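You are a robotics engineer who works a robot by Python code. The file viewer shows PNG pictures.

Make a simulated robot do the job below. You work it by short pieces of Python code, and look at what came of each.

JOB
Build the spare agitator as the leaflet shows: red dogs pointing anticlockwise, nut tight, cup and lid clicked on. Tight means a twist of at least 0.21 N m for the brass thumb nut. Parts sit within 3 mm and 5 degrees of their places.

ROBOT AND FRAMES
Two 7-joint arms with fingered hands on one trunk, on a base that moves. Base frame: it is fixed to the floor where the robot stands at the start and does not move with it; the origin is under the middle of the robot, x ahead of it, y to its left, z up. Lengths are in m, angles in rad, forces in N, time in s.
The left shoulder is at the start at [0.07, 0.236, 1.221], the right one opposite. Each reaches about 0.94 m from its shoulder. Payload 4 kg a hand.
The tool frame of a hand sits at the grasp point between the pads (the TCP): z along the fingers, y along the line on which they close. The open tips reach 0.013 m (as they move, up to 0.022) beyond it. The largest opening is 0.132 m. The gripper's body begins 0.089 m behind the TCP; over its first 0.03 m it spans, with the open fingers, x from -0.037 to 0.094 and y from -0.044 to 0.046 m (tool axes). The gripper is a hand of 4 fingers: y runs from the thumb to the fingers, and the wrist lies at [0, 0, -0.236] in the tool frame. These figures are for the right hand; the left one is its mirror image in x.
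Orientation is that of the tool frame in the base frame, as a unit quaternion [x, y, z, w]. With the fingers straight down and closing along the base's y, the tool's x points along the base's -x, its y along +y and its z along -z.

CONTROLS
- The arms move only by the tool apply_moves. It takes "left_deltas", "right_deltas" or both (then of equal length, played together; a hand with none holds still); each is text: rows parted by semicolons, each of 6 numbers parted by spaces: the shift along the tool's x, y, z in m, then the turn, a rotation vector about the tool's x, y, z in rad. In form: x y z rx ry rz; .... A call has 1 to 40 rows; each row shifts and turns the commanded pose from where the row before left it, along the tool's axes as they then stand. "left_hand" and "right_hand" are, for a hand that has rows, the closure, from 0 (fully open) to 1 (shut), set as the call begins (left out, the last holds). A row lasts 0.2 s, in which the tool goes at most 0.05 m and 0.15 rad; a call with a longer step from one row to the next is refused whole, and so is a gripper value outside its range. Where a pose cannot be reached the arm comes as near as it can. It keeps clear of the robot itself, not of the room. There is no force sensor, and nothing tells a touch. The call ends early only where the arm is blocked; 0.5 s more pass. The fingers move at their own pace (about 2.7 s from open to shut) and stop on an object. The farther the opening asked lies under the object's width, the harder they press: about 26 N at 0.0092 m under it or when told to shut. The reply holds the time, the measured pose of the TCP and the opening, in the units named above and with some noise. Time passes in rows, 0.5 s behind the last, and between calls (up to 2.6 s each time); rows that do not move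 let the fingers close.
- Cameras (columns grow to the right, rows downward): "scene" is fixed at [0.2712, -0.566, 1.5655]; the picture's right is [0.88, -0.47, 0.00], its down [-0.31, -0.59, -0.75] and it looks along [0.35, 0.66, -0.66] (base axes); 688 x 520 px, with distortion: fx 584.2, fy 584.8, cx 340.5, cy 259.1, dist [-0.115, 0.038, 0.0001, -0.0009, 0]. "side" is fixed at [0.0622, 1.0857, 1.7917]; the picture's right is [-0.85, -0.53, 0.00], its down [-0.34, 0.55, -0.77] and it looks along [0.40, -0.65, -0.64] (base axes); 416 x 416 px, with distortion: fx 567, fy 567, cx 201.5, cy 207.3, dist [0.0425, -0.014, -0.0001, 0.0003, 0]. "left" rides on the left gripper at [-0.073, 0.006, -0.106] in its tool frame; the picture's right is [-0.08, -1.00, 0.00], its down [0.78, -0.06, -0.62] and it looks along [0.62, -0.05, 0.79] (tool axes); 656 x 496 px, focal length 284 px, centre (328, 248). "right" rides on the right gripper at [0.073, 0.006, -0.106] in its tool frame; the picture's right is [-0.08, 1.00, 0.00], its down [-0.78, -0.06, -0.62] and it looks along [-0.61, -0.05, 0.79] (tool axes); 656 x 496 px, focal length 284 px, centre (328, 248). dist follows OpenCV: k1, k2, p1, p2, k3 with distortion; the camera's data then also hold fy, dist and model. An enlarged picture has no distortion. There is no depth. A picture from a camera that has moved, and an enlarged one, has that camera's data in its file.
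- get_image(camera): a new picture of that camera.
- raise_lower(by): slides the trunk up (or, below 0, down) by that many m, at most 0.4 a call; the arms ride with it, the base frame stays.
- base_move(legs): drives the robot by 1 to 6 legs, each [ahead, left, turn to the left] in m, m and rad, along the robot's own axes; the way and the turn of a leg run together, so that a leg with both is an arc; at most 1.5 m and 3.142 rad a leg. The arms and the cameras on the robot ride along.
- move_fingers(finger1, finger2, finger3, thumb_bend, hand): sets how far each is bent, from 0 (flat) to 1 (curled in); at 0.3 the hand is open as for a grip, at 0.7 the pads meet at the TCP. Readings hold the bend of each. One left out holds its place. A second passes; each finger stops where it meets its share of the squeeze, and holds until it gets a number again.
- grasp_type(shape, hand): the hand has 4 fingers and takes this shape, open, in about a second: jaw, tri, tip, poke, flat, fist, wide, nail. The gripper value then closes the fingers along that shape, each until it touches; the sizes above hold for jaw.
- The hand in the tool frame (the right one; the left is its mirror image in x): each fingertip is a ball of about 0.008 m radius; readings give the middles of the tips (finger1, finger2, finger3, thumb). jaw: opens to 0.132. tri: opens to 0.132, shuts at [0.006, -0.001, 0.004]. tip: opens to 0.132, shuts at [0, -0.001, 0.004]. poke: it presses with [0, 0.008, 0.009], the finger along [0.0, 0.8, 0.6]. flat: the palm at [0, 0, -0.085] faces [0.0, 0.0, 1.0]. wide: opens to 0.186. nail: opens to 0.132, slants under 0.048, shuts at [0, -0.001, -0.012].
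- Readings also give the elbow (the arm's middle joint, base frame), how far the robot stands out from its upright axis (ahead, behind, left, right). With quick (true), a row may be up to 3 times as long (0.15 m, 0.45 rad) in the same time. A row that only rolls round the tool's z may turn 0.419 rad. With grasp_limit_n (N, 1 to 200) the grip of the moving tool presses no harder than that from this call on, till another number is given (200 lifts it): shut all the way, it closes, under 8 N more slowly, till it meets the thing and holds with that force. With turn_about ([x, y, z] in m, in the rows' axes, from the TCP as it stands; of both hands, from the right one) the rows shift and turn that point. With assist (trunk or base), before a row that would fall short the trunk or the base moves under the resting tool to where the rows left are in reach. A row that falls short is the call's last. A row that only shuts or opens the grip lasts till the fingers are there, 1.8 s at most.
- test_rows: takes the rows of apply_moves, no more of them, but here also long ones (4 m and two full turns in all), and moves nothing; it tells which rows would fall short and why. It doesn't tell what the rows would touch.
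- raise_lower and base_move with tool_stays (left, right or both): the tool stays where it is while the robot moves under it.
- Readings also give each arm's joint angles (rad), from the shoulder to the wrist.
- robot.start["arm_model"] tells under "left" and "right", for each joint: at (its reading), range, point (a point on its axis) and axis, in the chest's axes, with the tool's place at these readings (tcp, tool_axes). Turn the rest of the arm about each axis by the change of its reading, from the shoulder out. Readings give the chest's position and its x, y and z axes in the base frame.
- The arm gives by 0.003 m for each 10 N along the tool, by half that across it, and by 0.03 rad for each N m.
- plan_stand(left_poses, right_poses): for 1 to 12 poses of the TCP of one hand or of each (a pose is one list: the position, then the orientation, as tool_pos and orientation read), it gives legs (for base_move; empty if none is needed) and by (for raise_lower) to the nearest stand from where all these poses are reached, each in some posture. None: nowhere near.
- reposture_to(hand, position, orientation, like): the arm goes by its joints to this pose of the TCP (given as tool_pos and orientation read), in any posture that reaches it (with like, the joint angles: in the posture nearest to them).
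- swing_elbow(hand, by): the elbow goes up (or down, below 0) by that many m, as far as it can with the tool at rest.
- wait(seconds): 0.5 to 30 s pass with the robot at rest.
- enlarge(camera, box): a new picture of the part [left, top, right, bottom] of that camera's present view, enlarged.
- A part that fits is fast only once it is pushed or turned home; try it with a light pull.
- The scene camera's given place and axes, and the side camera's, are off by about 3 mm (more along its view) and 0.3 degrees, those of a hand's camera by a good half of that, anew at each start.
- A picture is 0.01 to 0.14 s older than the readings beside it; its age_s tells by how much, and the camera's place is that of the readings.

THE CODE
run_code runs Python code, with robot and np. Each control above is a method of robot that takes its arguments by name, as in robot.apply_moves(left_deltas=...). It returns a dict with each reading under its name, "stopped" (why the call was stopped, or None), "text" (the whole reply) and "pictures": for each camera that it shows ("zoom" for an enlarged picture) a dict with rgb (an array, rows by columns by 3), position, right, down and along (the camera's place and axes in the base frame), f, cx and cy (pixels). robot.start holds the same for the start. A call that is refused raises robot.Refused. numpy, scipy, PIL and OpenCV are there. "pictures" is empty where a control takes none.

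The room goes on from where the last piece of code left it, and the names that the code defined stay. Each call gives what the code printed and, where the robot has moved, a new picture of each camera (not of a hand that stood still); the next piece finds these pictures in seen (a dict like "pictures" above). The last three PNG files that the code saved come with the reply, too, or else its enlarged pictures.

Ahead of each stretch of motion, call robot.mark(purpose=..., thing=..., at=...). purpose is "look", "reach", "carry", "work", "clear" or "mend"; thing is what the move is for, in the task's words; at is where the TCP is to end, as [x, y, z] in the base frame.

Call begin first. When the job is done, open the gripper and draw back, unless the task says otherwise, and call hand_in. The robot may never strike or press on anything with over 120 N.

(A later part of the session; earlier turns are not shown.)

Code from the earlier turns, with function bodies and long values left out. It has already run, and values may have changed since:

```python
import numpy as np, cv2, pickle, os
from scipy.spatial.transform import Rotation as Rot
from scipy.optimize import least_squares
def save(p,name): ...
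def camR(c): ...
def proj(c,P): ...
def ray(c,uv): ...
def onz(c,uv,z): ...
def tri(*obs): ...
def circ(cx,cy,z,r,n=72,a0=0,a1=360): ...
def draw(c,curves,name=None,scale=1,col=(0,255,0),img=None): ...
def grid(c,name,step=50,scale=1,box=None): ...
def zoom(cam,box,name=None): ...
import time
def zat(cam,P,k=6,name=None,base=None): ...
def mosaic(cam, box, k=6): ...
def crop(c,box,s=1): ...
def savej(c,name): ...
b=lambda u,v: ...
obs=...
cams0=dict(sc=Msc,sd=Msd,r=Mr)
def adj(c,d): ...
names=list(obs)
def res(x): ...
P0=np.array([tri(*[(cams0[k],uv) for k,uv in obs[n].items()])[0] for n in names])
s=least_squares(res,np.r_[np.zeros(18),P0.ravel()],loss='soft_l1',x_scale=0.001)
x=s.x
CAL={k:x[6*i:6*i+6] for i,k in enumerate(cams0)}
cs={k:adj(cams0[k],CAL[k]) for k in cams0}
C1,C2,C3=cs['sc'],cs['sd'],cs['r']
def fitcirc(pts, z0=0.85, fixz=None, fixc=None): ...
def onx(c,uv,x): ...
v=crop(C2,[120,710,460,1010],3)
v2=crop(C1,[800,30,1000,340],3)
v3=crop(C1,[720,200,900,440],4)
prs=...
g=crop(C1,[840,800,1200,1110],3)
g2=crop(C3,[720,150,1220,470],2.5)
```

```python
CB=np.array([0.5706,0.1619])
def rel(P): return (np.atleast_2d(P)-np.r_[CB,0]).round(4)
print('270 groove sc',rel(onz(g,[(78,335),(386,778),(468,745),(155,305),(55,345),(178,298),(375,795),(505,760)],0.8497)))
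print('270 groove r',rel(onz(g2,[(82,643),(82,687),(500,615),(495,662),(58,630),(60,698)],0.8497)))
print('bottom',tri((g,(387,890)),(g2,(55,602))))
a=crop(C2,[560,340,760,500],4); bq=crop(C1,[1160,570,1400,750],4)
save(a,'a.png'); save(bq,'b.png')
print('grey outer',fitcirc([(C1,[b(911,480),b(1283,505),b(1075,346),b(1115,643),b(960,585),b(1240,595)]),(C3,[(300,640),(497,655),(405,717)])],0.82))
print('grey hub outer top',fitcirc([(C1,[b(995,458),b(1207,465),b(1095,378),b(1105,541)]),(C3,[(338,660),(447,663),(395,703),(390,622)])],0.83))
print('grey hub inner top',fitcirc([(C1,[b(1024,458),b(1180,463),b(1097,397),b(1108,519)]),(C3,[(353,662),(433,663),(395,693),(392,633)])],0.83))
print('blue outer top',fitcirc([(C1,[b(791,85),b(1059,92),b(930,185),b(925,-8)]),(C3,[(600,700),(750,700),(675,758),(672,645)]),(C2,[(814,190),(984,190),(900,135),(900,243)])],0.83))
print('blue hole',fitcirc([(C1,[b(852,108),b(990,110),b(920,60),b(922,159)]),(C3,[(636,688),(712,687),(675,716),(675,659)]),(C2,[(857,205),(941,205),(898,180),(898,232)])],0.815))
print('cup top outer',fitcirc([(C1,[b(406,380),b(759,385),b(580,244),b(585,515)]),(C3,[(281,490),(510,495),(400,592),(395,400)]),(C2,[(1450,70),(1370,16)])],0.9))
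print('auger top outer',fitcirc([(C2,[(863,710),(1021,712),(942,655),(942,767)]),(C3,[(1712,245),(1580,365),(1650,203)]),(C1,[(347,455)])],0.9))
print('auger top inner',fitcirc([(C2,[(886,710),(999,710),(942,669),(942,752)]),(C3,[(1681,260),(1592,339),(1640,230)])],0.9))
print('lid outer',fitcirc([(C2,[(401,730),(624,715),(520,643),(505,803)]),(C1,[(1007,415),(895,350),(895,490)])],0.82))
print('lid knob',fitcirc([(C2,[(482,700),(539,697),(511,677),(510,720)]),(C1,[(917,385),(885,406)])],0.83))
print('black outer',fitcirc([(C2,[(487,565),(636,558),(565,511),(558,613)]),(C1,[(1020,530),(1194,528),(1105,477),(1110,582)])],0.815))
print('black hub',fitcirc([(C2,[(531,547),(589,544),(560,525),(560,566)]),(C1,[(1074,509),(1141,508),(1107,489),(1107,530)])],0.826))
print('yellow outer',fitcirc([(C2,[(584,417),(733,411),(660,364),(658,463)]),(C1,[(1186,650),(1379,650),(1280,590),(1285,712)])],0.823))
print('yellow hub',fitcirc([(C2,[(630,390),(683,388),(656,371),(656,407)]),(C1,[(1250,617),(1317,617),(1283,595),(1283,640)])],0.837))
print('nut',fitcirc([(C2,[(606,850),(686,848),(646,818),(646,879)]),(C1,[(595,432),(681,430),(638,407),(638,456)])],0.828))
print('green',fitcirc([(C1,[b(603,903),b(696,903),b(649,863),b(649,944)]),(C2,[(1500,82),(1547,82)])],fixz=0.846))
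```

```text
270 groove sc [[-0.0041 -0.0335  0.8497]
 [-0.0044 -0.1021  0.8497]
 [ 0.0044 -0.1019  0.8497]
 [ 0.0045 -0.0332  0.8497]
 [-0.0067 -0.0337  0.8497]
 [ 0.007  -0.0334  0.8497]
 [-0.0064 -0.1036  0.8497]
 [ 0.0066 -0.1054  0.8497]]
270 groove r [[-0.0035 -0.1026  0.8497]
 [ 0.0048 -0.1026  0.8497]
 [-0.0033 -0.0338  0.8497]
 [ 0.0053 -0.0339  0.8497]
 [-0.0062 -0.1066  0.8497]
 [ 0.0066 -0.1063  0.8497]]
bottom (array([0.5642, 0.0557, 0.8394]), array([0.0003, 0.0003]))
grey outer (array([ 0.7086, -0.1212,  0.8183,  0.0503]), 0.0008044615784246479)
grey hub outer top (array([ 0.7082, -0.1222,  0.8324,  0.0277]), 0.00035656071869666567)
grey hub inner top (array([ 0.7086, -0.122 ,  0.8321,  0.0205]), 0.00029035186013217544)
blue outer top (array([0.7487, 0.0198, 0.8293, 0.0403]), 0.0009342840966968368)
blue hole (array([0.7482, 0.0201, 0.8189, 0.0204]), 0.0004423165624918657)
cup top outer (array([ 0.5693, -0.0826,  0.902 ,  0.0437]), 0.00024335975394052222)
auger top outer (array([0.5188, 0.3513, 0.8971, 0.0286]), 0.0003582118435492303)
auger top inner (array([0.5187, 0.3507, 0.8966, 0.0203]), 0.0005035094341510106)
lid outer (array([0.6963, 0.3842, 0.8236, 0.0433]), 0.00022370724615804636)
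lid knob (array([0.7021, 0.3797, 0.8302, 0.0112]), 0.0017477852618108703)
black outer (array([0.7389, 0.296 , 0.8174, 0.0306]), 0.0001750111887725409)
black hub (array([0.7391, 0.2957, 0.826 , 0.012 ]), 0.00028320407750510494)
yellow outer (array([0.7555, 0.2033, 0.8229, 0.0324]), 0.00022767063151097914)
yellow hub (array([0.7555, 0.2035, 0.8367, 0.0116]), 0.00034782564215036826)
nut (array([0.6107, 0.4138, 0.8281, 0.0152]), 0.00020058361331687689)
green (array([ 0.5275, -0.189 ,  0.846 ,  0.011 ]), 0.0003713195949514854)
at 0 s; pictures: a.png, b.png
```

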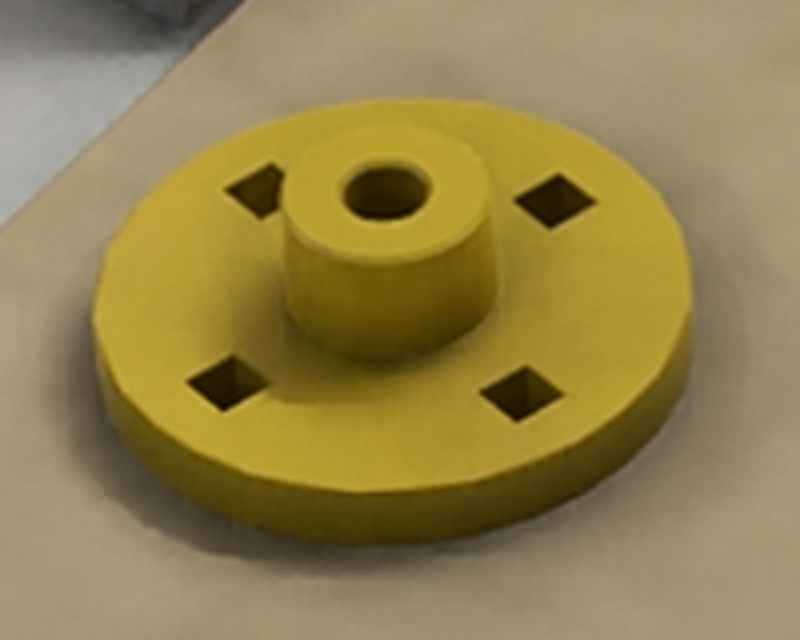

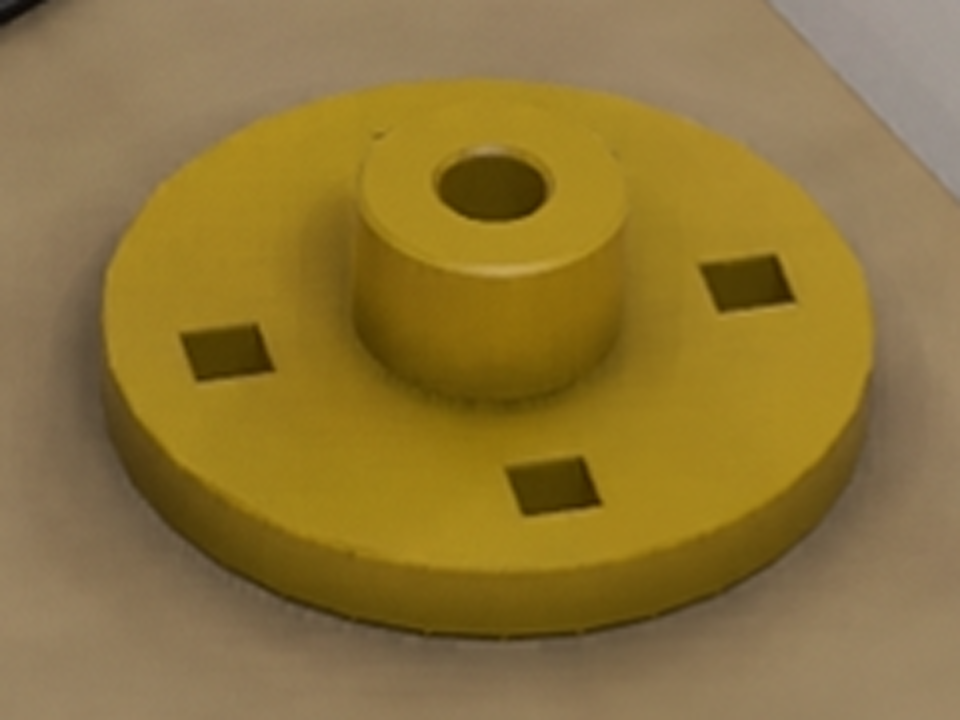

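```python
AM=robot.start['arm_model']
def fk(side,q,chest=None,full=False):
    m=AM[side]; R=np.eye(3); t=np.zeros(3); pts=[]; axs=[]
    for i in range(7):
        a=np.array(m['axis'][i]);a=a/np.linalg.norm(a); p=np.array(m['point'][i])
        pts.append(R@p+t); axs.append(R@a)
        Ri=Rot.from_rotvec(a*(q[i]-m['at'][i])).as_matrix()
        t=R@(p-Ri@p)+t; R=R@Ri
    T=np.array(m['tool_axes']).T; u,_,vt=np.linalg.svd(T); T=u@vt
    c=np.zeros(3) if chest is None else np.asarray(chest)
    P=R@np.array(m['tcp'])+t+c; Rt=R@T
    if full: return P,Rt,np.array(pts)+c,np.array(axs)
    return P,Rt
def ik(side,P,R,q0,chest,iters=100,w=None):
    lim=np.array(AM[side]['range']); q=np.array(q0,float)
    for it in range(iters):
        p,Rt,pts,ax=fk(side,q,chest,True)
        e=np.r_[P-p,0.3*Rot.from_matrix(R@Rt.T).as_rotvec()]
        if np.linalg.norm(e)<1e-4: break
        J=np.vstack([np.cross(ax,p-pts).T,0.3*ax.T])
        W=np.ones(7)
        for k in range(3):
            Jw=J*W; dq=W*(Jw.T@np.linalg.solve(Jw@Jw.T+1e-4*np.eye(6),e))
            bad=((q+dq<lim[:,0]+0.02)&(dq<0))|((q+dq>lim[:,1]-0.02)&(dq>0))
            if not (bad&(W>0)).any(): break
            W[bad]=0
        dq*=min(1,0.3/max(np.abs(dq).max(),1e-9))
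        q=np.clip(q+dq,lim[:,0]+0.02,lim[:,1]-0.02)
    return q,np.linalg.norm(e)
def Rtool(side,camaz,tilt=0.0):
    # tool pointing down, camera on the side at azimuth camaz (deg); tilt (deg) leans the wrist toward the camera side
    a=np.radians(camaz); u=np.array([np.cos(a),np.sin(a),0]); t=np.radians(tilt)
    z=-np.array([0,0,1.])*np.cos(t)-u*np.sin(t); c=u*np.cos(t)-np.array([0,0,1.])*np.sin(t)
    x=c if side=='right' else -c
    return np.c_[x,np.cross(z,x),z]
ch=np.array(robot.start['chest position'])
print(fk('left',robot.start['left_joint angles'],ch))
for side in ('left','right'):
    P,R,pts,ax=fk(side,np.zeros(7),None,True); print(side,P,R,pts,ax,sep='\n')
H1=mosaic('side',[185,85,290,270]); save(H1,'a.png')
z=zoom('side',[280,0,380,130],'b.png')
```

```text
(array([0.3948, 0.3896, 1.0976]), array([[-1.    ,  0.0001,  0.006 ],
       [ 0.0001,  1.    ,  0.0008],
       [-0.006 ,  0.0008, -1.    ]]))
left
[ 0.0693  0.235  -0.9416]
[[-0.0001  1.      0.0028]
 [ 1.      0.0001  0.0014]
 [ 0.0014  0.0028 -1.    ]]
[[ 0.0668  0.1605  0.0007]
 [ 0.0668  0.2337  0.0008]
 [ 0.0671  0.2338 -0.1035]
 [ 0.0991  0.2341 -0.3465]
 [ 0.0685  0.2345 -0.6267]
 [ 0.0687  0.2346 -0.7053]
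 [ 0.0688  0.2348 -0.7603]]
[[ 0.     -1.     -0.0014]
 [ 1.     -0.      0.0028]
 [-0.0028 -0.0014  1.    ]
 [ 0.0001 -1.     -0.0014]
 [ 1.      0.0001  0.0029]
 [ 0.0001 -1.     -0.0014]
 [-0.0028 -0.0014  1.    ]]
right
[ 0.0692 -0.2359 -0.9421]
[[-0.0001  1.      0.0026]
 [ 1.      0.0001  0.0014]
 [ 0.0014  0.0026 -1.    ]]
[[ 0.0668 -0.164   0.0002]
 [ 0.0668 -0.2373  0.0001]
 [ 0.0671 -0.2371 -0.1041]
 [ 0.0991 -0.2368 -0.3471]
 [ 0.0684 -0.2363 -0.6273]
 [ 0.0686 -0.2362 -0.7058]
 [ 0.0687 -0.2362 -0.7608]]
[[ 0.     -1.     -0.0014]
 [-1.      0.     -0.0025]
 [ 0.0026  0.0014 -1.    ]
 [ 0.0001 -1.     -0.0014]
 [-1.     -0.     -0.0025]
 [-0.     -1.     -0.0014]
 [ 0.0026  0.0014 -1.    ]]
at 0 s; pictures: a.png, b.png
```

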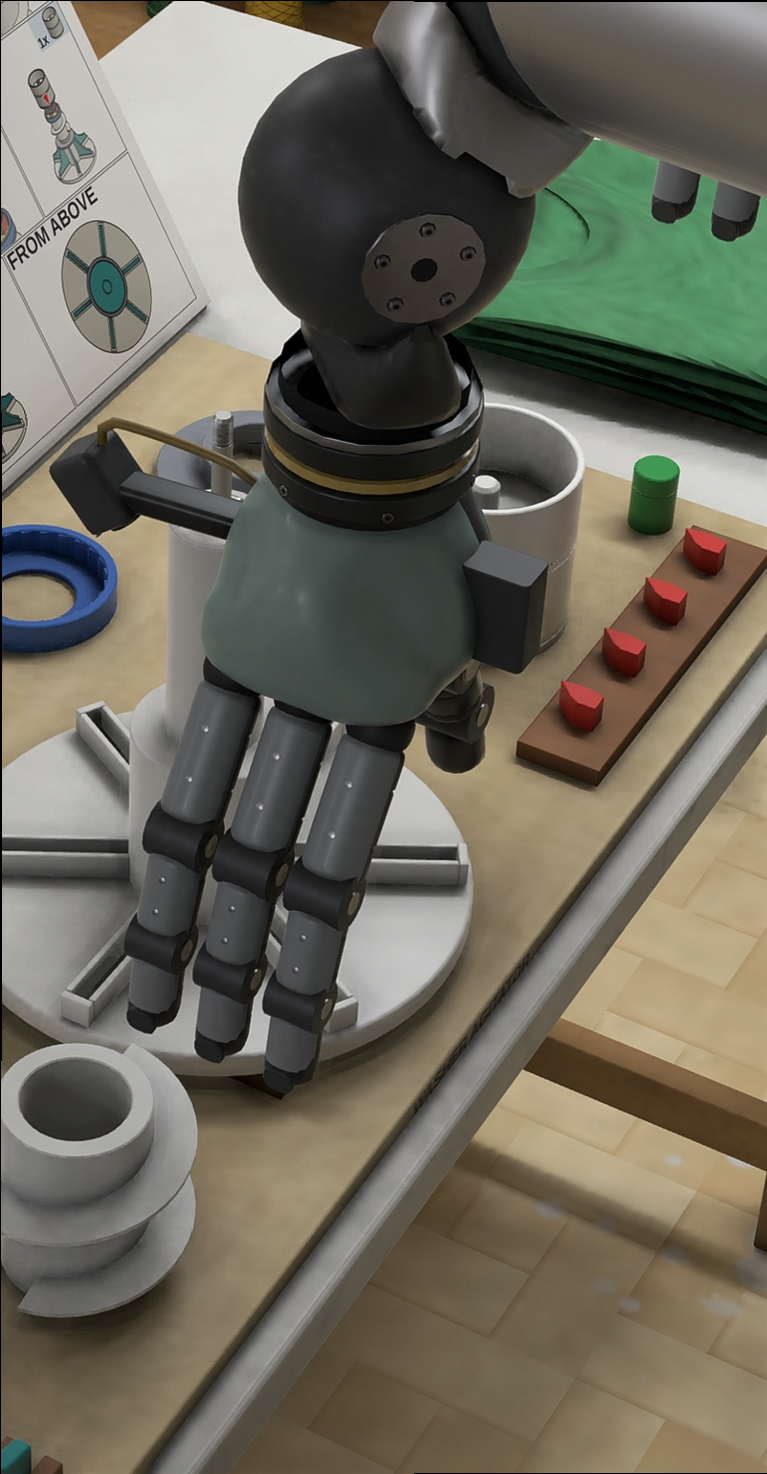

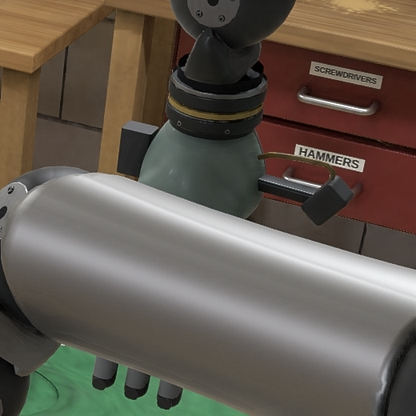

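```python
def W(c): return adj(c,CAL['sc' if c.get('cam')=='scene' else 'sd'])
H1c=W(H1)
Pl=np.array(robot.start['left_tool_pos']); Rl=Rot.from_quat(robot.start['left_orientation']).as_matrix()
T=lambda p:(np.atleast_2d(p)@Rl.T+Pl)
cur=[T(p) for p in robot.start['left_fingertips']]+[T([[0,0,0],[0,0,-0.236]]),T([-0.073,0.006,-0.106])]
cur+=[T(circ(0,0,-0.16,0.032)),T(circ(0,0,-0.15,0.032))]
draw(H1c,cur,'a.png')
def ony_tool(c,uv,y):
    d=ray(c,uv)@Rl; o=(np.asarray(c['position'])-Pl)@Rl
    return (o+d*((y-o[1])/d[:,1])[:,None])
for y in (0.0,0.01,0.02):
    print(y,'box',ony_tool(H1c,[(467,570),(528,590),(522,670),(470,655)],y).round(3).tolist())
    print(y,'cam',ony_tool(H1c,[(50,467),(100,535),(88,433),(140,510),(120,440)],y).round(3).tolist())
```

```text
0.0 box [[0.031, 0.0, -0.129], [0.05, 0.0, -0.13], [0.05, 0.0, -0.102], [0.034, 0.0, -0.1]]
0.0 cam [[-0.105, 0.0, -0.113], [-0.087, 0.0, -0.095], [-0.091, 0.0, -0.13], [-0.074, 0.0, -0.11], [-0.081, 0.0, -0.132]]
0.01 box [[0.036, 0.01, -0.137], [0.054, 0.01, -0.138], [0.055, 0.01, -0.11], [0.039, 0.01, -0.109]]
0.01 cam [[-0.098, 0.01, -0.122], [-0.081, 0.01, -0.104], [-0.085, 0.01, -0.139], [-0.068, 0.01, -0.118], [-0.075, 0.01, -0.14]]
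0.02 box [[0.04, 0.02, -0.145], [0.058, 0.02, -0.146], [0.059, 0.02, -0.119], [0.043, 0.02, -0.118]]
0.02 cam [[-0.092, 0.02, -0.13], [-0.075, 0.02, -0.113], [-0.079, 0.02, -0.147], [-0.062, 0.02, -0.127], [-0.069, 0.02, -0.148]]
at 0 s; pictures: a.png
```

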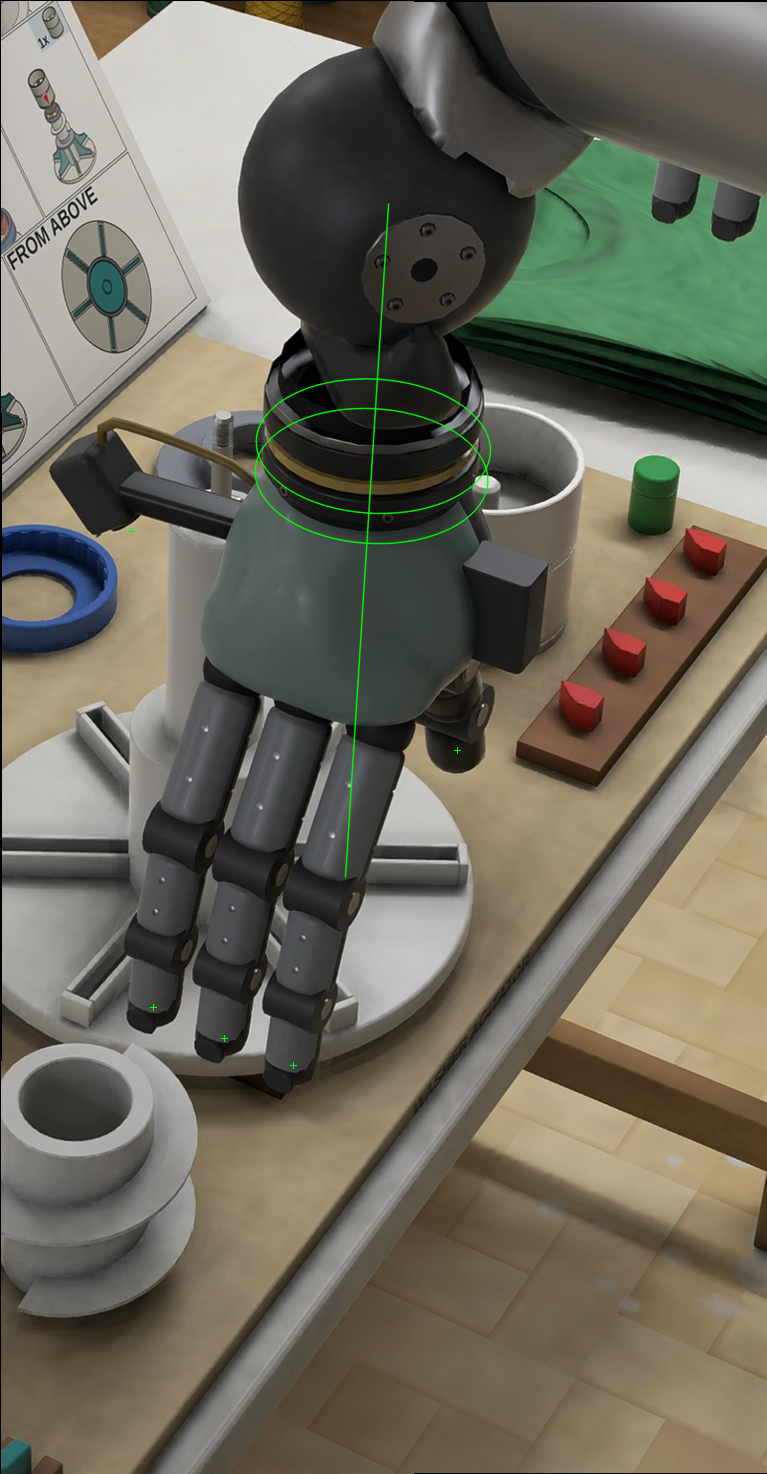

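```python
def ik_all(side,P,R,chest,n=24,seed=0):
    rng=np.random.default_rng(seed); lim=np.array(AM[side]['range']); out=[]
    for i in range(n):
        q0=rng.uniform(lim[:,0],lim[:,1]); q,e=ik(side,P,R,q0,chest,60)
        if e<1e-3: out.append(q)
    return out
def swivel_family(side,P,R,chest,q0,step=0.05,n=60):
    lim=np.array(AM[side]['range'])
    q0,e=ik(side,P,R,q0,chest)
    if e>1e-3: return []
    fam=[q0]
    for sgn in (1,-1):
        q=q0.copy(); prev=None
        for i in range(n):
            p,Rt,pts,ax=fk(side,q,chest,True); J=np.vstack([np.cross(ax,p-pts).T,ax.T]); nv=np.linalg.svd(J)[2][-1]
            if prev is None: nv=nv*sgn
            elif nv@prev<0: nv=-nv
            prev=nv; qn=q+step*nv
            if (qn<lim[:,0]+0.02).any() or (qn>lim[:,1]-0.02).any(): break
            q,e=ik(side,P,R,qn,chest,10)
            if e>1e-3: break
            fam.append(q) if sgn>0 else fam.insert(0,q)
    return fam
def info(side,P,R,chest):
    sols=ik_all(side,P,R,chest,12)
    if not sols: return 'none'
    lim=np.array(AM[side]['range']); s=''
    for sg in (1,-1):
        F=[]
        for q in [q for q in sols if q[6]*sg>0][:2]: F+=swivel_family(side,P,R,chest,q,0.1,30)
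        if not F: continue
        F=np.array(F); mg=np.minimum(F-lim[:,0],lim[:,1]-F).min(1); k=mg.argmax()
        s+=f' | best {F[k].round(2)} margin {mg[k]:.2f} q7[{F[:,6].min():.2f},{F[:,6].max():.2f}] elbow {fk(side,F[k],chest,True)[2][3].round(2)}'
    return s
for bx,by,cz in [(0.12,0.0,1.22),(0.12,0.05,1.35)]:
    chest=np.array([bx,by,cz]); print('---',chest)
    for x in (0.477,0.75): print('pick',x,info('left',np.array([x,0.485,0.85]),Rtool('left',270,15),chest))
    for az in (270,210,150,90,30,330):
        a=np.radians(az); print(az,info('left',np.r_[CB+0.0675*np.array([np.cos(a),np.sin(a)]),0.877],Rtool('left',az,15),chest))
```

```text
--- [0.12 0.   1.22]
pick 0.477  | best [-0.65  2.02  0.13  2.16 -1.1  -0.18  2.36] margin 0.35 q7[2.29,2.52] elbow [0.31 0.54 1.33]
pick 0.75  | best [ 1.66 -0.1   2.04  1.09  0.96  0.42 -2.68] margin 0.30 q7[-2.95,-2.27] elbow [0.54 0.23 1.24]
270 none
210 none
150  | best [-1.08  2.29  0.79  2.45 -0.91 -0.29  0.89] margin 0.07 q7[0.88,0.93] elbow [0.41 0.48 1.32]
90  | best [ 1.89  1.   -2.12  2.06 -1.02  0.16 -0.54] margin 0.44 q7[-0.63,-0.34] elbow [0.39 0.51 1.27]
30  | best [ 1.88  0.56 -2.2   1.62 -1.1   0.5  -1.59] margin 0.36 q7[-1.71,-1.45] elbow [0.48 0.4  1.3 ]
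330  | best [ 1.92  0.18 -2.28  1.52 -1.15  0.55 -2.43] margin 0.28 q7[-2.55,-2.26] elbow [0.52 0.27 1.32]
--- [0.12 0.05 1.35]
pick 0.477 none
pick 0.75  | best [ 0.68  0.18 -0.11  0.86  0.95 -1.51 -0.98] margin 0.50 q7[-2.89,0.32] elbow [0.43 0.34 1.11]
270 none
210 none
150  | best [ 1.15  0.82 -1.72  2.17 -1.12 -0.66  0.67] margin 0.34 q7[0.57,0.88] elbow [0.42 0.52 1.24]
90  | best [ 1.43  0.84 -1.96  1.87 -0.9  -0.08 -0.61] margin 0.56 q7[-0.82,-0.42] elbow [0.44 0.52 1.31]
30  | best [ 1.54  0.43 -2.1   1.4  -1.05  0.32 -1.63] margin 0.42 q7[-1.83,-1.38] elbow [0.51 0.4  1.33]
330  | best [ 1.59  0.02 -2.26  1.21 -1.13  0.41 -2.47] margin 0.31 q7[-2.65,-2.27] elbow [0.53 0.27 1.34]
at 0 s; pictures: none, as the robot has not moved
```

```python
lib2=r'''
LIM=np.array([[-1.15192,2.96706],[-0.40143,2.56563],[-2.56563,2.56563],[0.03491,2.51327],[-1.46608,1.46608],[-2.00713,2.00713],[-3.00197,3.00197]])
T0=np.array([[0,1,0],[1,0,0],[0,0,-1.]])
def Rax(ax,a):
    a=np.asarray(a,float); c,s=np.cos(a),np.sin(a); R=np.zeros(a.shape+(3,3)); i,j,k={'x':(0,1,2),'y':(1,2,0),'z':(2,0,1)}[ax]
    R[...,i,i]=1;R[...,j,j]=c;R[...,k,k]=c;R[...,j,k]=-s;R[...,k,j]=s; return R
_q7=np.linspace(-3,3,121); _q6=np.linspace(-2,2,81)
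_q4=np.linspace(0.25,3.0,200); _S4=np.array([0.0306,0,0.280])+np.einsum('nij,j->ni',Rax('y',_q4),[-0.032,0,0.3473]); _d4=np.linalg.norm(_S4,axis=1)
_M={sg:np.einsum('aij,bjk->abik',Rax('z',-sg*_q7),Rax('y',_q6)) for sg in (1,-1)}
def ikscan(side,P,R,chest,yaw=0):
    sg=1 if side=='left' else -1
    Ry=Rax('z',yaw); P=Ry.T@(np.asarray(P)-chest); R=Ry.T@R
    S=np.array([0.0668,sg*0.2355,0]); j6=P-0.2363*R[:,2]; B=R@T0.T; v=B.T@(S-j6)
    S5=np.einsum('abji,j->abi',_M[sg],v)-np.array([0,0,0.0786])
    d=np.linalg.norm(S5,axis=2); q4=np.interp(d,_d4[::-1],_q4[::-1],right=np.nan,left=np.nan)
    f=S5[...,0]-np.interp(q4,_q4,_S4[:,0])
    a,b_=np.nonzero(f[:,:-1]*f[:,1:]<0)
    if len(a)==0: return np.zeros((0,7)),np.zeros(0)
    t=f[a,b_]/(f[a,b_]-f[a,b_+1]); q6=_q6[b_]+t*(_q6[1]-_q6[0]); q7=_q7[a]
    M=Rax('z',-sg*q7)@Rax('y',q6); S5=np.einsum('nji,j->ni',M,v)-np.array([0,0,0.0786])
    q4=np.interp(np.linalg.norm(S5,axis=1),_d4[::-1],_q4[::-1]); sz=np.sign(np.interp(q4,_q4,_S4[:,2]))
    a5=np.arctan2(S5[:,1]*sz,S5[:,2]*sz); q5=sg*a5
    U=B@M@Rax('x',-a5)@Rax('y',q4)
    e=Rot.from_matrix(U).as_euler('YXZ')
    out=[]
    for e2 in (e,np.c_[e[:,0]+np.pi,np.pi-e[:,1],e[:,2]+np.pi]):
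        q=np.c_[-e2[:,0],sg*e2[:,1],sg*e2[:,2],q4,q5,q6,q7]
        q[:,0]=(q[:,0]+2.2)%(2*np.pi)-2.2; q[:,1]=(q[:,1]+2)%(2*np.pi)-2; q[:,2]=(q[:,2]+np.pi)%(2*np.pi)-np.pi
        out.append(q)
    q=np.vstack(out); mg=np.minimum(q-LIM[:,0],LIM[:,1]-q).min(1); k=mg>0
    return q[k],mg[k]
def best(side,P,R,chest,yaw=0,q7sign=None):
    q,m=ikscan(side,P,R,np.asarray(chest,float),yaw)
    if q7sign is not None and len(q): k=q[:,6]*q7sign>-0.5; q,m=q[k],m[k]
    if len(q)==0: return None,-1
    k=m.argmax(); return q[k],m[k]
'''
open('lib2.py','w').write(lib2); exec(lib2)
import warnings; warnings.filterwarnings('ignore')
q,m=best('left',Pl,Rl,ch); print(q,m,fk('left',q,ch))
Pr=np.array(robot.start['right_tool_pos']); Rr=Rot.from_quat(robot.start['right_orientation']).as_matrix()
q,m=best('right',Pr,Rr,ch); print(q,m,fk('right',q,ch))
def vp(az,r=0.0675,z=0.877): a=np.radians(az); return np.r_[CB+r*np.array([np.cos(a),np.sin(a)]),z]
t=time.time()
for tilt in (12,):
  for cz in (1.1,1.22,1.33,1.44):
    for bx in (0,0.05,0.1):
      for by in (-0.1,0,0.1,0.2):
        chest=np.array([bx,by,cz]); o=[]
        for x in (0.477,0.75):
            q,m=best('left',np.array([x,0.485,0.85]),Rtool('left',270,tilt),chest); o.append('   --     ' if q is None else f'{m:.2f}({q[6]:+.1f})')
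        o.append('|')
        for az in (270,210,150,90,30,330):
            q,m=best('left',vp(az),Rtool('left',az,tilt),chest); o.append('   --     ' if q is None else f'{m:.2f}({q[6]:+.1f})')
        print(tilt,chest,*o)
print(time.time()-t)
```

```text
[-0.0532  2.3815  0.1495  2.1508 -1.0946  0.685  -2.3   ] 0.1840944325831395 (array([0.3968, 0.39  , 1.0976]), array([[-1.    , -0.0019,  0.0028],
       [-0.0019,  1.    ,  0.0014],
       [-0.0028,  0.0013, -1.    ]]))
[ 2.5701  0.1669 -1.9282  1.8338 -1.1183  0.9061  1.7   ] 0.34775505311484545 (array([0.4108, 0.0078, 1.1706]), array([[-1.    ,  0.002 ,  0.0005],
       [ 0.002 ,  1.    , -0.0006],
       [-0.0005, -0.0006, -1.    ]]))
12 [ 0.  -0.1  1.1] 0.32(+2.0)    --      | 0.23(+2.7) 0.22(+1.9) 0.34(+0.5) 0.25(-0.9) 0.09(-2.2) 0.13(-1.1)
12 [0.  0.  1.1] 0.27(+2.2)    --      | 0.20(+2.8) 0.35(+2.1) 0.39(+0.8) 0.30(-0.6) 0.16(-1.9) 0.03(-3.0)
12 [0.  0.1 1.1] 0.19(+2.5) 0.29(+0.5) | 0.15(+2.9) 0.39(+2.2) 0.39(+1.0) 0.43(-0.4) 0.20(-1.8)    --     
12 [0.  0.2 1.1] 0.13(+2.8) 0.26(-0.8) |    --      0.23(+2.2) 0.48(+1.2) 0.44(-0.2) 0.12(-1.7)    --     
12 [ 0.05 -0.1   1.1 ] 0.38(+2.0) 0.36(-0.1) | 0.15(+2.9) 0.28(+2.0) 0.31(+0.6) 0.30(-0.8) 0.17(-0.4) 0.13(-2.8)
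12 [0.05 0.   1.1 ] 0.30(+2.3) 0.25(+0.8) | 0.06(+2.9) 0.33(+2.2) 0.27(+0.9) 0.29(-0.5) 0.22(-1.8) 0.18(-2.6)
12 [0.05 0.1  1.1 ] 0.23(+2.6) 0.32(-2.4) | 0.05(-3.0) 0.42(+2.4) 0.34(+1.1) 0.41(-0.3) 0.31(-1.5) 0.19(-2.6)
12 [0.05 0.2  1.1 ] 0.10(+2.9) 0.17(-2.1) |    --      0.25(+2.4) 0.48(+1.3) 0.50(-0.1) 0.32(-1.4)    --     
12 [ 0.1 -0.1  1.1] 0.40(+2.6) 0.35(-2.6) | 0.05(+3.0) 0.06(+2.1) 0.14(+0.6) 0.39(-0.7) 0.19(-1.8) 0.18(-2.6)
12 [0.1 0.  1.1] 0.26(+2.7) 0.35(-2.6) | 0.03(-3.0) 0.19(+2.4) 0.11(+1.0) 0.31(-0.4) 0.26(-1.6) 0.23(-2.5)
12 [0.1 0.1 1.1] 0.15(+2.7) 0.20(-2.8) | 0.15(-2.9) 0.36(+2.5) 0.17(+1.2) 0.36(-0.1) 0.33(-1.4) 0.28(-2.4)
12 [0.1 0.2 1.1] 0.00(+3.0) 0.15(+2.3) |    --      0.26(+2.5) 0.34(+1.4) 0.46(+0.1) 0.41(-1.2) 0.06(-2.5)
12 [ 0.   -0.1   1.22] 0.28(+2.1)    --      | 0.24(+2.8) 0.31(+1.8) 0.36(+0.4) 0.35(-0.9) 0.21(-2.1) 0.10(-1.2)
12 [0.   0.   1.22] 0.23(+2.3)    --      | 0.19(+2.8) 0.32(+2.1) 0.39(+0.7) 0.38(-0.6) 0.27(-1.9) 0.14(-2.9)
12 [0.   0.1  1.22] 0.17(+2.5) 0.36(-0.1) | 0.15(+2.9) 0.35(+2.2) 0.46(+0.9) 0.44(-0.4) 0.30(-1.8) 0.01(+2.6)
12 [0.   0.2  1.22] 0.20(+2.8) 0.41(-0.3) |    --      0.23(+2.2) 0.45(+1.0) 0.49(-0.3) 0.18(-1.6)    --     
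12 [ 0.05 -0.1   1.22] 0.45(+2.1)    --      | 0.15(+2.9) 0.22(+2.0) 0.35(+0.5) 0.38(-0.9) 0.27(-1.9) 0.20(-2.8)
12 [0.05 0.   1.22] 0.33(+2.3) 0.45(+0.5) | 0.05(+3.0) 0.29(+2.2) 0.34(+0.8) 0.42(-0.6) 0.30(-1.7) 0.23(-2.6)
12 [0.05 0.1  1.22] 0.17(+2.7) 0.37(-2.3) | 0.05(+3.0) 0.35(+2.4) 0.38(+1.0) 0.44(-0.3) 0.37(-1.5) 0.23(-2.5)
12 [0.05 0.2  1.22] 0.10(+2.9) 0.23(+1.1) |    --      0.23(+2.3) 0.46(+1.2) 0.50(-0.2) 0.38(-1.4)    --     
12 [ 0.1  -0.1   1.22] 0.49(+2.0) 0.48(+0.4) | 0.05(+3.0) 0.18(+2.1) 0.20(+0.5) 0.34(-0.8) 0.26(-1.8) 0.22(-2.6)
12 [0.1  0.   1.22] 0.40(+2.4) 0.40(-2.6) | 0.02(-3.0) 0.25(+2.4) 0.17(+0.9) 0.33(-0.5) 0.36(-1.6) 0.29(-2.5)
12 [0.1  0.1  1.22] 0.22(+2.7) 0.23(+2.2) | 0.11(-2.9) 0.39(+2.5) 0.24(+1.2) 0.41(-0.2) 0.39(-1.4) 0.31(-2.4)
12 [0.1  0.2  1.22] 0.00(+3.0) 0.24(+2.4) |    --      0.19(+2.5) 0.39(+1.4) 0.46(-0.0) 0.41(-1.3) 0.08(-2.5)
12 [ 0.   -0.1   1.33] 0.40(+1.8)    --      | 0.30(+2.7) 0.40(+1.7) 0.55(+0.2) 0.49(-1.0) 0.29(-2.2) 0.17(-0.9)
12 [0.   0.   1.33] 0.36(+2.1)    --      | 0.25(+2.8) 0.35(+1.9) 0.52(+0.5) 0.49(-0.8) 0.31(-2.0) 0.25(+2.4)
12 [0.   0.1  1.33] 0.34(+2.4)    --      | 0.16(+2.7) 0.37(+2.1) 0.49(+0.8) 0.52(-0.6) 0.30(-1.9) 0.16(+2.2)
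12 [0.   0.2  1.33] 0.28(+2.7)    --      |    --      0.23(+2.0) 0.49(+0.9) 0.53(-0.4) 0.11(+2.9)    --     
12 [ 0.05 -0.1   1.33] 0.37(+1.8)    --      | 0.22(+2.8) 0.39(+1.8) 0.47(+0.2) 0.49(-0.9) 0.36(-2.0) 0.20(-2.8)
12 [0.05 0.   1.33] 0.33(+2.2)    --      | 0.15(+2.9) 0.35(+2.1) 0.45(+0.6) 0.49(-0.7) 0.39(-1.8) 0.30(-2.7)
12 [0.05 0.1  1.33] 0.29(+2.5) 0.54(+0.3) | 0.11(+2.9) 0.35(+2.2) 0.49(+0.9) 0.53(-0.5) 0.40(-1.6) 0.18(-2.7)
12 [0.05 0.2  1.33] 0.24(+2.8) 0.53(+0.7) | 0.06(+0.5) 0.22(+2.2) 0.47(+1.0) 0.53(-0.3) 0.32(-1.6) 0.01(+2.4)
12 [ 0.1  -0.1   1.33] 0.38(+1.8) 0.42(-0.4) | 0.11(+2.9) 0.31(+1.9) 0.39(+0.2) 0.47(-0.9) 0.38(-1.9) 0.30(-2.7)
12 [0.1  0.   1.33] 0.36(+2.2) 0.59(-1.0) | 0.00(+3.0) 0.32(+2.2) 0.36(+0.6) 0.50(-0.6) 0.39(-1.7) 0.31(-2.5)
12 [0.1  0.1  1.33] 0.26(+2.5) 0.43(-1.0) | 0.05(-3.0) 0.32(+2.4) 0.41(+1.0) 0.49(-0.4) 0.41(-1.5) 0.32(-2.5)
12 [0.1  0.2  1.33] 0.15(+2.9) 0.35(-0.9) | 0.04(+0.8) 0.21(+2.4) 0.44(+1.2) 0.53(-0.2) 0.44(-1.4) 0.06(+1.3)
12 [ 0.   -0.1   1.44] 0.69(+0.3)    --      | 0.40(+1.2) 0.50(+1.5) 0.69(+0.1) 0.57(-1.1) 0.49(+2.2) 0.45(+1.6)
12 [0.   0.   1.44] 0.56(+0.6)    --      | 0.36(+1.5) 0.47(+0.2) 0.63(+0.2) 0.59(-0.9) 0.42(+2.6) 0.29(+1.6)
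12 [0.   0.1  1.44] 0.48(+2.2)    --      | 0.20(+1.2) 0.43(+1.9) 0.60(+0.5) 0.57(-0.8) 0.29(+2.7)    --     
12 [0.   0.2  1.44] 0.42(+2.5)    --      |    --      0.27(+0.2) 0.57(+0.7) 0.57(-0.6)    --         --     
12 [ 0.05 -0.1   1.44] 0.62(+0.2)    --      | 0.35(+2.7) 0.50(+1.5) 0.70(+0.1) 0.59(-1.1) 0.42(-2.1) 0.39(+2.1)
12 [0.05 0.   1.44] 0.54(+2.0)    --      | 0.28(+0.5) 0.42(-0.5) 0.65(+0.3) 0.59(-0.9) 0.41(-1.9) 0.36(+2.3)
12 [0.05 0.1  1.44] 0.48(+2.3)    --      | 0.25(+0.7) 0.41(+2.0) 0.59(+0.6) 0.61(-0.7) 0.41(-1.8) 0.19(+2.1)
12 [0.05 0.2  1.44] 0.40(+2.6)    --      | 0.02(+1.1) 0.33(-0.1) 0.55(+0.8) 0.60(-0.5) 0.15(+2.9)    --     
12 [ 0.1  -0.1   1.44] 0.65(+1.8)    --      | 0.28(+2.7) 0.47(-0.8) 0.64(+0.0) 0.64(-1.0) 0.44(-2.0) 0.25(-2.8)
12 [0.1  0.   1.44] 0.56(+2.0)    --      | 0.23(+0.6) 0.42(-0.4) 0.61(+0.3) 0.62(-0.9) 0.46(-1.8) 0.30(-2.6)
12 [0.1  0.1  1.44] 0.47(+2.4) 0.58(-0.0) | 0.25(+0.7) 0.37(+2.2) 0.56(+0.6) 0.61(-0.6) 0.46(-1.7) 0.22(+2.6)
12 [0.1  0.2  1.44] 0.36(+0.2) 0.55(+0.6) | 0.10(+1.0) 0.37(-0.0) 0.52(+0.9) 0.57(-0.5) 0.35(-1.7) 0.04(+2.2)
1.4273991584777832
at 0 s; pictures: none, as the robot has not moved
```

```python
def bestq(side,P,R,chest,lo,hi,yaw=0):
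    q,m=ikscan(side,P,R,np.asarray(chest,float),yaw)
    k=(q[:,6]>lo)&(q[:,6]<hi); q,m=q[k],m[k]
    if len(q)==0: return None,-1
    k=m.argmax(); return q[k],m[k]
def fm(q,m): return '   --     ' if q is None else f'{m:.2f}({q[6]:+.1f})'
print('outer')
for cz in (1.22,1.3,1.38):
    for bx in (0.08,0.12,0.16):
      for by in (-0.1,-0.05,0,0.05):
        chest=np.array([bx,by,cz]); o=[]
        for x in (0.477,0.64,0.695,0.75): o.append(fm(*bestq('left',np.array([x,0.485,0.85]),Rtool('left',270,12),chest,1,3)))
        o.append('|')
        for az,lo,hi in ((270,1.5,3),(210,1,3),(150,-1,2),(90,-2,1),(30,-3,0),(330,-3,-1)): o.append(fm(*bestq('left',vp(az),Rtool('left',az,12),chest,lo,hi)))
        print(chest,*o)
print('inner')
for cz in (1.22,1.3,1.38):
    for bx in (0.08,0.12,0.16):
      for by in (-0.05,0,0.05):
        chest=np.array([bx,by,cz]); o=[]
        for x in (0.477,0.64,0.695,0.75): o.append(fm(*bestq('left',np.array([x,0.485,0.85]),Rtool('left',90,-28),chest,-2,1)))
        o.append('|')
        for az,lo,hi in ((270,-2,2),(210,-3,0),(150,-3,-1),(90,1.5,3),(30,0,3),(330,-1,2)): o.append(fm(*bestq('left',vp(az),Rtool('left',az+180,-28),chest,lo,hi)))
        print(chest,*o)
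```

```text
+2.2) 0.24(+0.7) 0.35(-0.7) 0.32(-1.8) 0.27(-2.6)
[0.08 0.   1.22] 0.40(+2.3) 0.22(+2.1) 0.24(+2.0) 0.22(+1.8) |    --      0.28(+2.2) 0.24(+0.8) 0.43(-0.5) 0.34(-1.6) 0.26(-2.5)
[0.08 0.05 1.22] 0.34(+2.5) 0.24(+2.2) 0.26(+2.1) 0.23(+2.0) |    --      0.36(+2.4) 0.26(+1.0) 0.38(-0.4) 0.37(-1.5) 0.28(-2.5)
[ 0.12 -0.1   1.22] 0.51(+2.0) 0.21(+1.8) 0.27(+1.8) 0.26(+1.6) |    --      0.11(+2.1) 0.15(+0.5) 0.32(-0.6) 0.29(-1.8) 0.22(-2.6)
[ 0.12 -0.05  1.22] 0.46(+2.2) 0.19(+2.0) 0.26(+1.9) 0.25(+1.8) |    --      0.13(+2.3) 0.11(+0.7) 0.34(-0.6) 0.28(-1.6) 0.26(-2.5)
[0.12 0.   1.22] 0.36(+2.3) 0.18(+2.1) 0.26(+2.1) 0.24(+2.0) |    --      0.20(+2.4) 0.10(+0.9) 0.39(-0.5) 0.36(-1.5) 0.32(-2.4)
[0.12 0.05 1.22] 0.28(+2.5) 0.18(+2.2) 0.23(+2.2) 0.25(+2.1) |    --      0.27(+2.5) 0.12(+1.1) 0.43(-0.3) 0.39(-1.4) 0.31(-2.4)
[ 0.16 -0.1   1.22] 0.48(+2.0) 0.27(+2.1) 0.25(+1.8) 0.25(+1.7) |    --         --      0.02(+0.6) 0.38(-0.7) 0.23(-1.8) 0.23(-2.5)
[ 0.16 -0.05  1.22] 0.36(+2.2) 0.27(+2.2) 0.23(+2.0) 0.23(+1.9) |    --      0.01(+2.5)    --      0.35(-0.6) 0.32(-1.6) 0.25(-2.4)
[0.16 0.   1.22] 0.26(+2.3) 0.22(+2.3) 0.23(+2.1) 0.23(+2.0) |    --      0.08(+2.6)    --      0.31(-0.4) 0.31(-1.4) 0.31(-2.3)
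[0.16 0.05 1.22] 0.17(+2.5) 0.19(+2.5) 0.24(+2.2) 0.25(+2.2) |    --      0.16(+2.7) 0.00(+1.2) 0.30(-0.3) 0.38(-1.3) 0.33(-2.2)
[ 0.08 -0.1   1.3 ] 0.26(+1.8) 0.37(+1.8) 0.36(+1.6)    --      | 0.15(+2.9) 0.29(+1.9) 0.38(+0.4) 0.44(-0.9) 0.33(-1.9) 0.27(-2.7)
[ 0.08 -0.05  1.3 ] 0.31(+2.0) 0.37(+1.9) 0.36(+1.8)    --      | 0.09(+2.9) 0.28(+2.1) 0.36(+0.5) 0.44(-0.8) 0.38(-1.8) 0.28(-2.6)
[0.08 0.   1.3 ] 0.23(+2.2) 0.34(+2.1) 0.34(+2.0) 0.05(+1.9) | 0.05(+3.0) 0.34(+2.2) 0.36(+0.7) 0.47(-0.6) 0.39(-1.7) 0.29(-2.5)
[0.08 0.05 1.3 ] 0.27(+2.4) 0.31(+2.2) 0.33(+2.1) 0.31(+1.9) |    --      0.34(+2.3) 0.36(+0.9) 0.45(-0.5) 0.39(-1.6) 0.29(-2.5)
[ 0.12 -0.1   1.3 ] 0.40(+2.0) 0.37(+1.8) 0.36(+1.8) 0.08(+1.8) | 0.05(+3.0) 0.22(+2.0) 0.27(+0.4) 0.38(-0.9) 0.34(-1.8) 0.28(-2.6)
[ 0.12 -0.05  1.3 ] 0.32(+2.2) 0.36(+2.0) 0.34(+1.9) 0.34(+1.8) |    --      0.27(+2.2) 0.23(+0.6) 0.41(-0.8) 0.33(-1.7) 0.28(-2.5)
[0.12 0.   1.3 ] 0.23(+2.4) 0.33(+2.1) 0.34(+2.0) 0.35(+1.9) |    --      0.26(+2.4) 0.23(+0.8) 0.48(-0.6) 0.37(-1.6) 0.33(-2.5)
[0.12 0.05 1.3 ] 0.17(+2.4) 0.29(+2.2) 0.35(+2.2) 0.32(+2.0) |    --      0.28(+2.5) 0.26(+0.9) 0.44(-0.4) 0.39(-1.5) 0.32(-2.4)
[ 0.16 -0.1   1.3 ] 0.60(+2.0) 0.32(+1.8) 0.37(+1.8) 0.38(+1.7) |    --      0.12(+2.2) 0.16(+0.4) 0.44(-0.9) 0.31(-1.8) 0.26(-2.5)
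[ 0.16 -0.05  1.3 ] 0.49(+2.1) 0.30(+2.0) 0.33(+2.0) 0.37(+1.9) |    --      0.15(+2.4) 0.13(+0.6) 0.45(-0.7) 0.38(-1.6) 0.28(-2.4)
[0.16 0.   1.3 ] 0.33(+2.3) 0.28(+2.1) 0.31(+2.1) 0.34(+2.0) |    --      0.21(+2.5) 0.12(+0.8) 0.42(-0.5) 0.39(-1.5) 0.33(-2.4)
[0.16 0.05 1.3 ] 0.20(+2.6) 0.26(+2.3) 0.32(+2.2) 0.32(+2.1) |    --      0.26(+2.6) 0.15(+1.0) 0.41(-0.4) 0.40(-1.4) 0.32(-2.2)
[ 0.08 -0.1   1.38] 0.52(+1.8) 0.49(+1.7)    --         --      | 0.22(+2.8) 0.39(+1.8) 0.54(+0.2) 0.53(-1.0) 0.39(-2.0) 0.25(-2.8)
[ 0.08 -0.05  1.38] 0.49(+2.0) 0.46(+1.9) 0.34(+1.8)    --      | 0.16(+2.8) 0.35(+1.9) 0.52(+0.3) 0.53(-0.9) 0.40(-1.9) 0.30(-2.7)
[0.08 0.   1.38] 0.47(+2.1) 0.43(+2.0) 0.44(+1.9)    --      | 0.14(+2.9) 0.38(+2.1) 0.51(+0.5) 0.57(-0.8) 0.42(-1.8) 0.33(-2.6)
[0.08 0.05 1.38] 0.41(+2.2) 0.44(+2.1) 0.40(+2.0)    --      | 0.10(+2.9) 0.37(+2.2) 0.53(+0.7) 0.56(-0.6) 0.43(-1.7) 0.30(-2.6)
[ 0.12 -0.1   1.38] 0.51(+1.8) 0.49(+1.8) 0.47(+1.7)    --      | 0.15(+2.9) 0.38(+1.9) 0.44(+0.1) 0.53(-0.9) 0.40(-1.9) 0.30(-2.7)
[ 0.12 -0.05  1.38] 0.46(+1.9) 0.47(+1.9) 0.46(+1.8) 0.02(+2.0) | 0.10(+2.9) 0.31(+2.1) 0.41(+0.3) 0.55(-0.9) 0.43(-1.8) 0.35(-2.6)
[0.12 0.   1.38] 0.46(+2.1) 0.43(+2.0) 0.45(+2.0) 0.39(+1.8) | 0.05(+3.0) 0.30(+2.2) 0.41(+0.5) 0.51(-0.8) 0.44(-1.7) 0.33(-2.5)
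[0.12 0.05 1.38] 0.40(+2.2) 0.43(+2.2) 0.41(+2.1) 0.40(+1.9) |    --      0.31(+2.3) 0.42(+0.7) 0.56(-0.6) 0.43(-1.6) 0.33(-2.5)
[ 0.16 -0.1   1.38] 0.56(+1.8) 0.49(+1.8) 0.48(+1.8) 0.38(+1.7) | 0.05(+3.0) 0.32(+2.0) 0.35(+0.1) 0.57(-0.9) 0.42(-1.8) 0.36(-2.6)
[ 0.16 -0.05  1.38] 0.52(+1.9) 0.46(+1.9) 0.45(+1.9) 0.44(+1.8) |    --      0.34(+2.2) 0.32(+0.2) 0.52(-0.9) 0.44(-1.8) 0.35(-2.5)
[0.16 0.   1.38] 0.45(+2.1) 0.44(+2.1) 0.45(+2.0) 0.44(+1.9) |    --      0.30(+2.3) 0.31(+0.5) 0.57(-0.7) 0.43(-1.6) 0.33(-2.5)
[0.16 0.05 1.38] 0.42(+2.2) 0.43(+2.2) 0.41(+2.2) 0.43(+2.1) |    --      0.27(+2.4) 0.34(+0.7) 0.50(-0.5) 0.45(-1.5) 0.34(-2.4)
inner
[ 0.08 -0.05  1.22] 0.28(-0.7) 0.23(+0.1) 0.28(+0.2) 0.39(+0.8) | 0.20(-0.0) 0.16(-0.6) 0.12(-2.8) 0.44(+2.3) 0.19(+1.1)    --     
[0.08 0.   1.22] 0.19(-0.5) 0.13(+0.1) 0.20(-1.0) 0.27(+0.3) | 0.18(+0.0) 0.23(-0.5) 0.10(-2.6) 0.52(+2.4) 0.23(+1.2)    --     
[0.08 0.05 1.22] 0.13(-0.3) 0.14(-0.8) 0.15(-0.9) 0.19(+0.3) | 0.11(-0.0) 0.27(-0.4) 0.10(-2.4) 0.50(+2.5) 0.28(+1.4)    --     
[ 0.12 -0.05  1.22] 0.34(-0.6) 0.21(+0.0) 0.23(+0.1) 0.30(+0.2) | 0.20(+0.1) 0.05(-0.4)    --      0.48(+2.3) 0.24(+1.2) 0.09(+0.4)
[0.12 0.   1.22] 0.22(-0.4) 0.12(-0.8) 0.18(-0.9) 0.21(+0.2) | 0.21(+0.1) 0.14(-0.3)    --      0.47(+2.5) 0.28(+1.4) 0.11(+0.5)
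[0.12 0.05 1.22] 0.07(-0.2) 0.14(-0.6) 0.12(-0.8) 0.15(-0.9) | 0.12(+0.1) 0.23(-0.3)    --      0.45(+2.6) 0.32(+1.5) 0.09(+0.5)
[ 0.16 -0.05  1.22] 0.27(-0.6) 0.20(-0.0) 0.20(+0.0) 0.25(+0.1) | 0.18(+0.2)    --         --      0.41(+2.3) 0.27(+1.4) 0.16(+0.6)
[0.16 0.   1.22] 0.18(-0.4) 0.09(+0.0) 0.12(+0.1) 0.17(-0.9) | 0.23(+0.2) 0.04(-0.1)    --      0.37(+2.5) 0.30(+1.5) 0.20(+0.7)
[0.16 0.05 1.22] 0.13(-0.2) 0.10(-0.5) 0.10(-0.7) 0.15(-0.8) | 0.12(+0.2) 0.09(-0.1)    --      0.35(+2.6) 0.36(+1.6) 0.19(+0.7)
[ 0.08 -0.05  1.3 ] 0.18(+0.0) 0.28(-1.0) 0.31(+0.3) 0.48(+0.7) | 0.17(-0.0) 0.21(-0.6) 0.11(-2.8) 0.59(+2.2) 0.24(+1.0) 0.00(+0.1)
[0.08 0.   1.3 ] 0.10(-0.6) 0.26(-0.9) 0.26(-1.0) 0.36(+1.0) | 0.19(-0.0) 0.23(-0.5) 0.20(-2.8) 0.61(+2.3) 0.26(+1.2)    --     
[0.08 0.05 1.3 ] 0.07(-0.4) 0.20(-0.8) 0.22(-0.9) 0.30(-1.9) | 0.10(-0.1) 0.24(-0.5) 0.25(-2.8) 0.60(+2.4) 0.29(+1.2)    --     
[ 0.12 -0.05  1.3 ] 0.17(+0.0) 0.23(-1.0) 0.26(+0.2) 0.33(+0.4) | 0.17(+0.1) 0.17(-0.4) 0.11(-2.9) 0.58(+2.2) 0.30(+1.2) 0.14(+0.4)
[0.12 0.   1.3 ] 0.07(-0.5) 0.20(-0.8) 0.24(-0.9) 0.27(-1.1) | 0.20(+0.1) 0.17(-0.3) 0.12(-2.9) 0.57(+2.3) 0.33(+1.3) 0.11(+0.5)
[0.12 0.05 1.3 ] 0.11(-0.3) 0.17(-0.7) 0.23(-0.8) 0.22(-1.0) | 0.12(+0.1) 0.14(-0.3) 0.15(-2.8) 0.56(+2.4) 0.36(+1.4) 0.09(+0.4)
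[ 0.16 -0.05  1.3 ] 0.21(-0.0) 0.23(-0.9) 0.27(-1.0) 0.29(-1.1) | 0.21(+0.2) 0.10(-2.9)    --      0.55(+2.2) 0.32(+1.3) 0.19(+0.6)
[0.16 0.   1.3 ] 0.08(+0.1) 0.21(-0.8) 0.24(-0.9) 0.23(-1.0) | 0.18(+0.2) 0.16(-0.1) 0.03(-3.0) 0.50(+2.3) 0.37(+1.4) 0.19(+0.6)
[0.16 0.05 1.3 ] 0.02(-0.2) 0.18(-0.6) 0.21(-0.7) 0.24(-0.9) | 0.11(+0.2) 0.10(-0.1) 0.05(-2.7) 0.47(+2.4) 0.39(+1.5) 0.19(+0.7)
[ 0.08 -0.05  1.38] 0.36(-0.9) 0.37(-1.1) 0.42(-1.9)    --      | 0.18(-0.1) 0.35(-2.6) 0.07(-2.2) 0.68(+2.1) 0.19(+0.9) 0.01(-0.8)
[0.08 0.   1.38] 0.29(-0.7) 0.33(-1.0) 0.39(-1.9) 0.27(+0.6) | 0.15(-0.1) 0.30(-2.7) 0.07(-2.9) 0.69(+2.2) 0.25(+1.0) 0.09(-0.9)
[0.08 0.05 1.38] 0.21(-0.5) 0.31(-0.9) 0.39(-1.9) 0.38(+0.8) | 0.07(-0.2) 0.25(-2.7) 0.20(-2.8) 0.67(+2.3) 0.28(+1.1)    --     
[ 0.12 -0.05  1.38] 0.34(-0.9) 0.37(-1.0) 0.40(-1.1) 0.46(+0.9) | 0.18(+0.0) 0.35(-2.6) 0.07(-2.4) 0.70(+2.1) 0.34(+1.1) 0.13(+0.3)
[0.12 0.   1.38] 0.25(-0.6) 0.33(-0.9) 0.33(-1.0) 0.43(-1.9) | 0.18(+0.0) 0.28(-2.7)    --      0.72(+2.2) 0.36(+1.2) 0.08(+0.2)
[0.12 0.05 1.38] 0.23(-0.4) 0.31(-0.8) 0.31(-0.9) 0.42(-1.9) | 0.10(-0.0) 0.23(-2.8) 0.15(-2.9) 0.70(+2.3) 0.39(+1.3)    --     
[ 0.16 -0.05  1.38] 0.35(-0.9) 0.36(-1.0) 0.36(-1.1) 0.39(-1.2) | 0.15(+0.1) 0.31(-2.5) 0.06(-2.6) 0.72(+2.1) 0.38(+1.2) 0.18(+0.5)
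[0.16 0.   1.38] 0.25(-0.6) 0.29(-0.9) 0.32(-0.9) 0.35(-1.0) | 0.19(+0.2) 0.26(-2.7)    --      0.66(+2.2) 0.39(+1.3) 0.18(+0.5)
[0.16 0.05 1.38] 0.17(-0.4) 0.25(-0.6) 0.29(-0.8) 0.34(-1.9) | 0.11(+0.1) 0.19(-2.8) 0.05(-3.0) 0.63(+2.2) 0.42(+1.4) 0.15(+0.5)
at 0 s; pictures: none, as the robot has not moved
```

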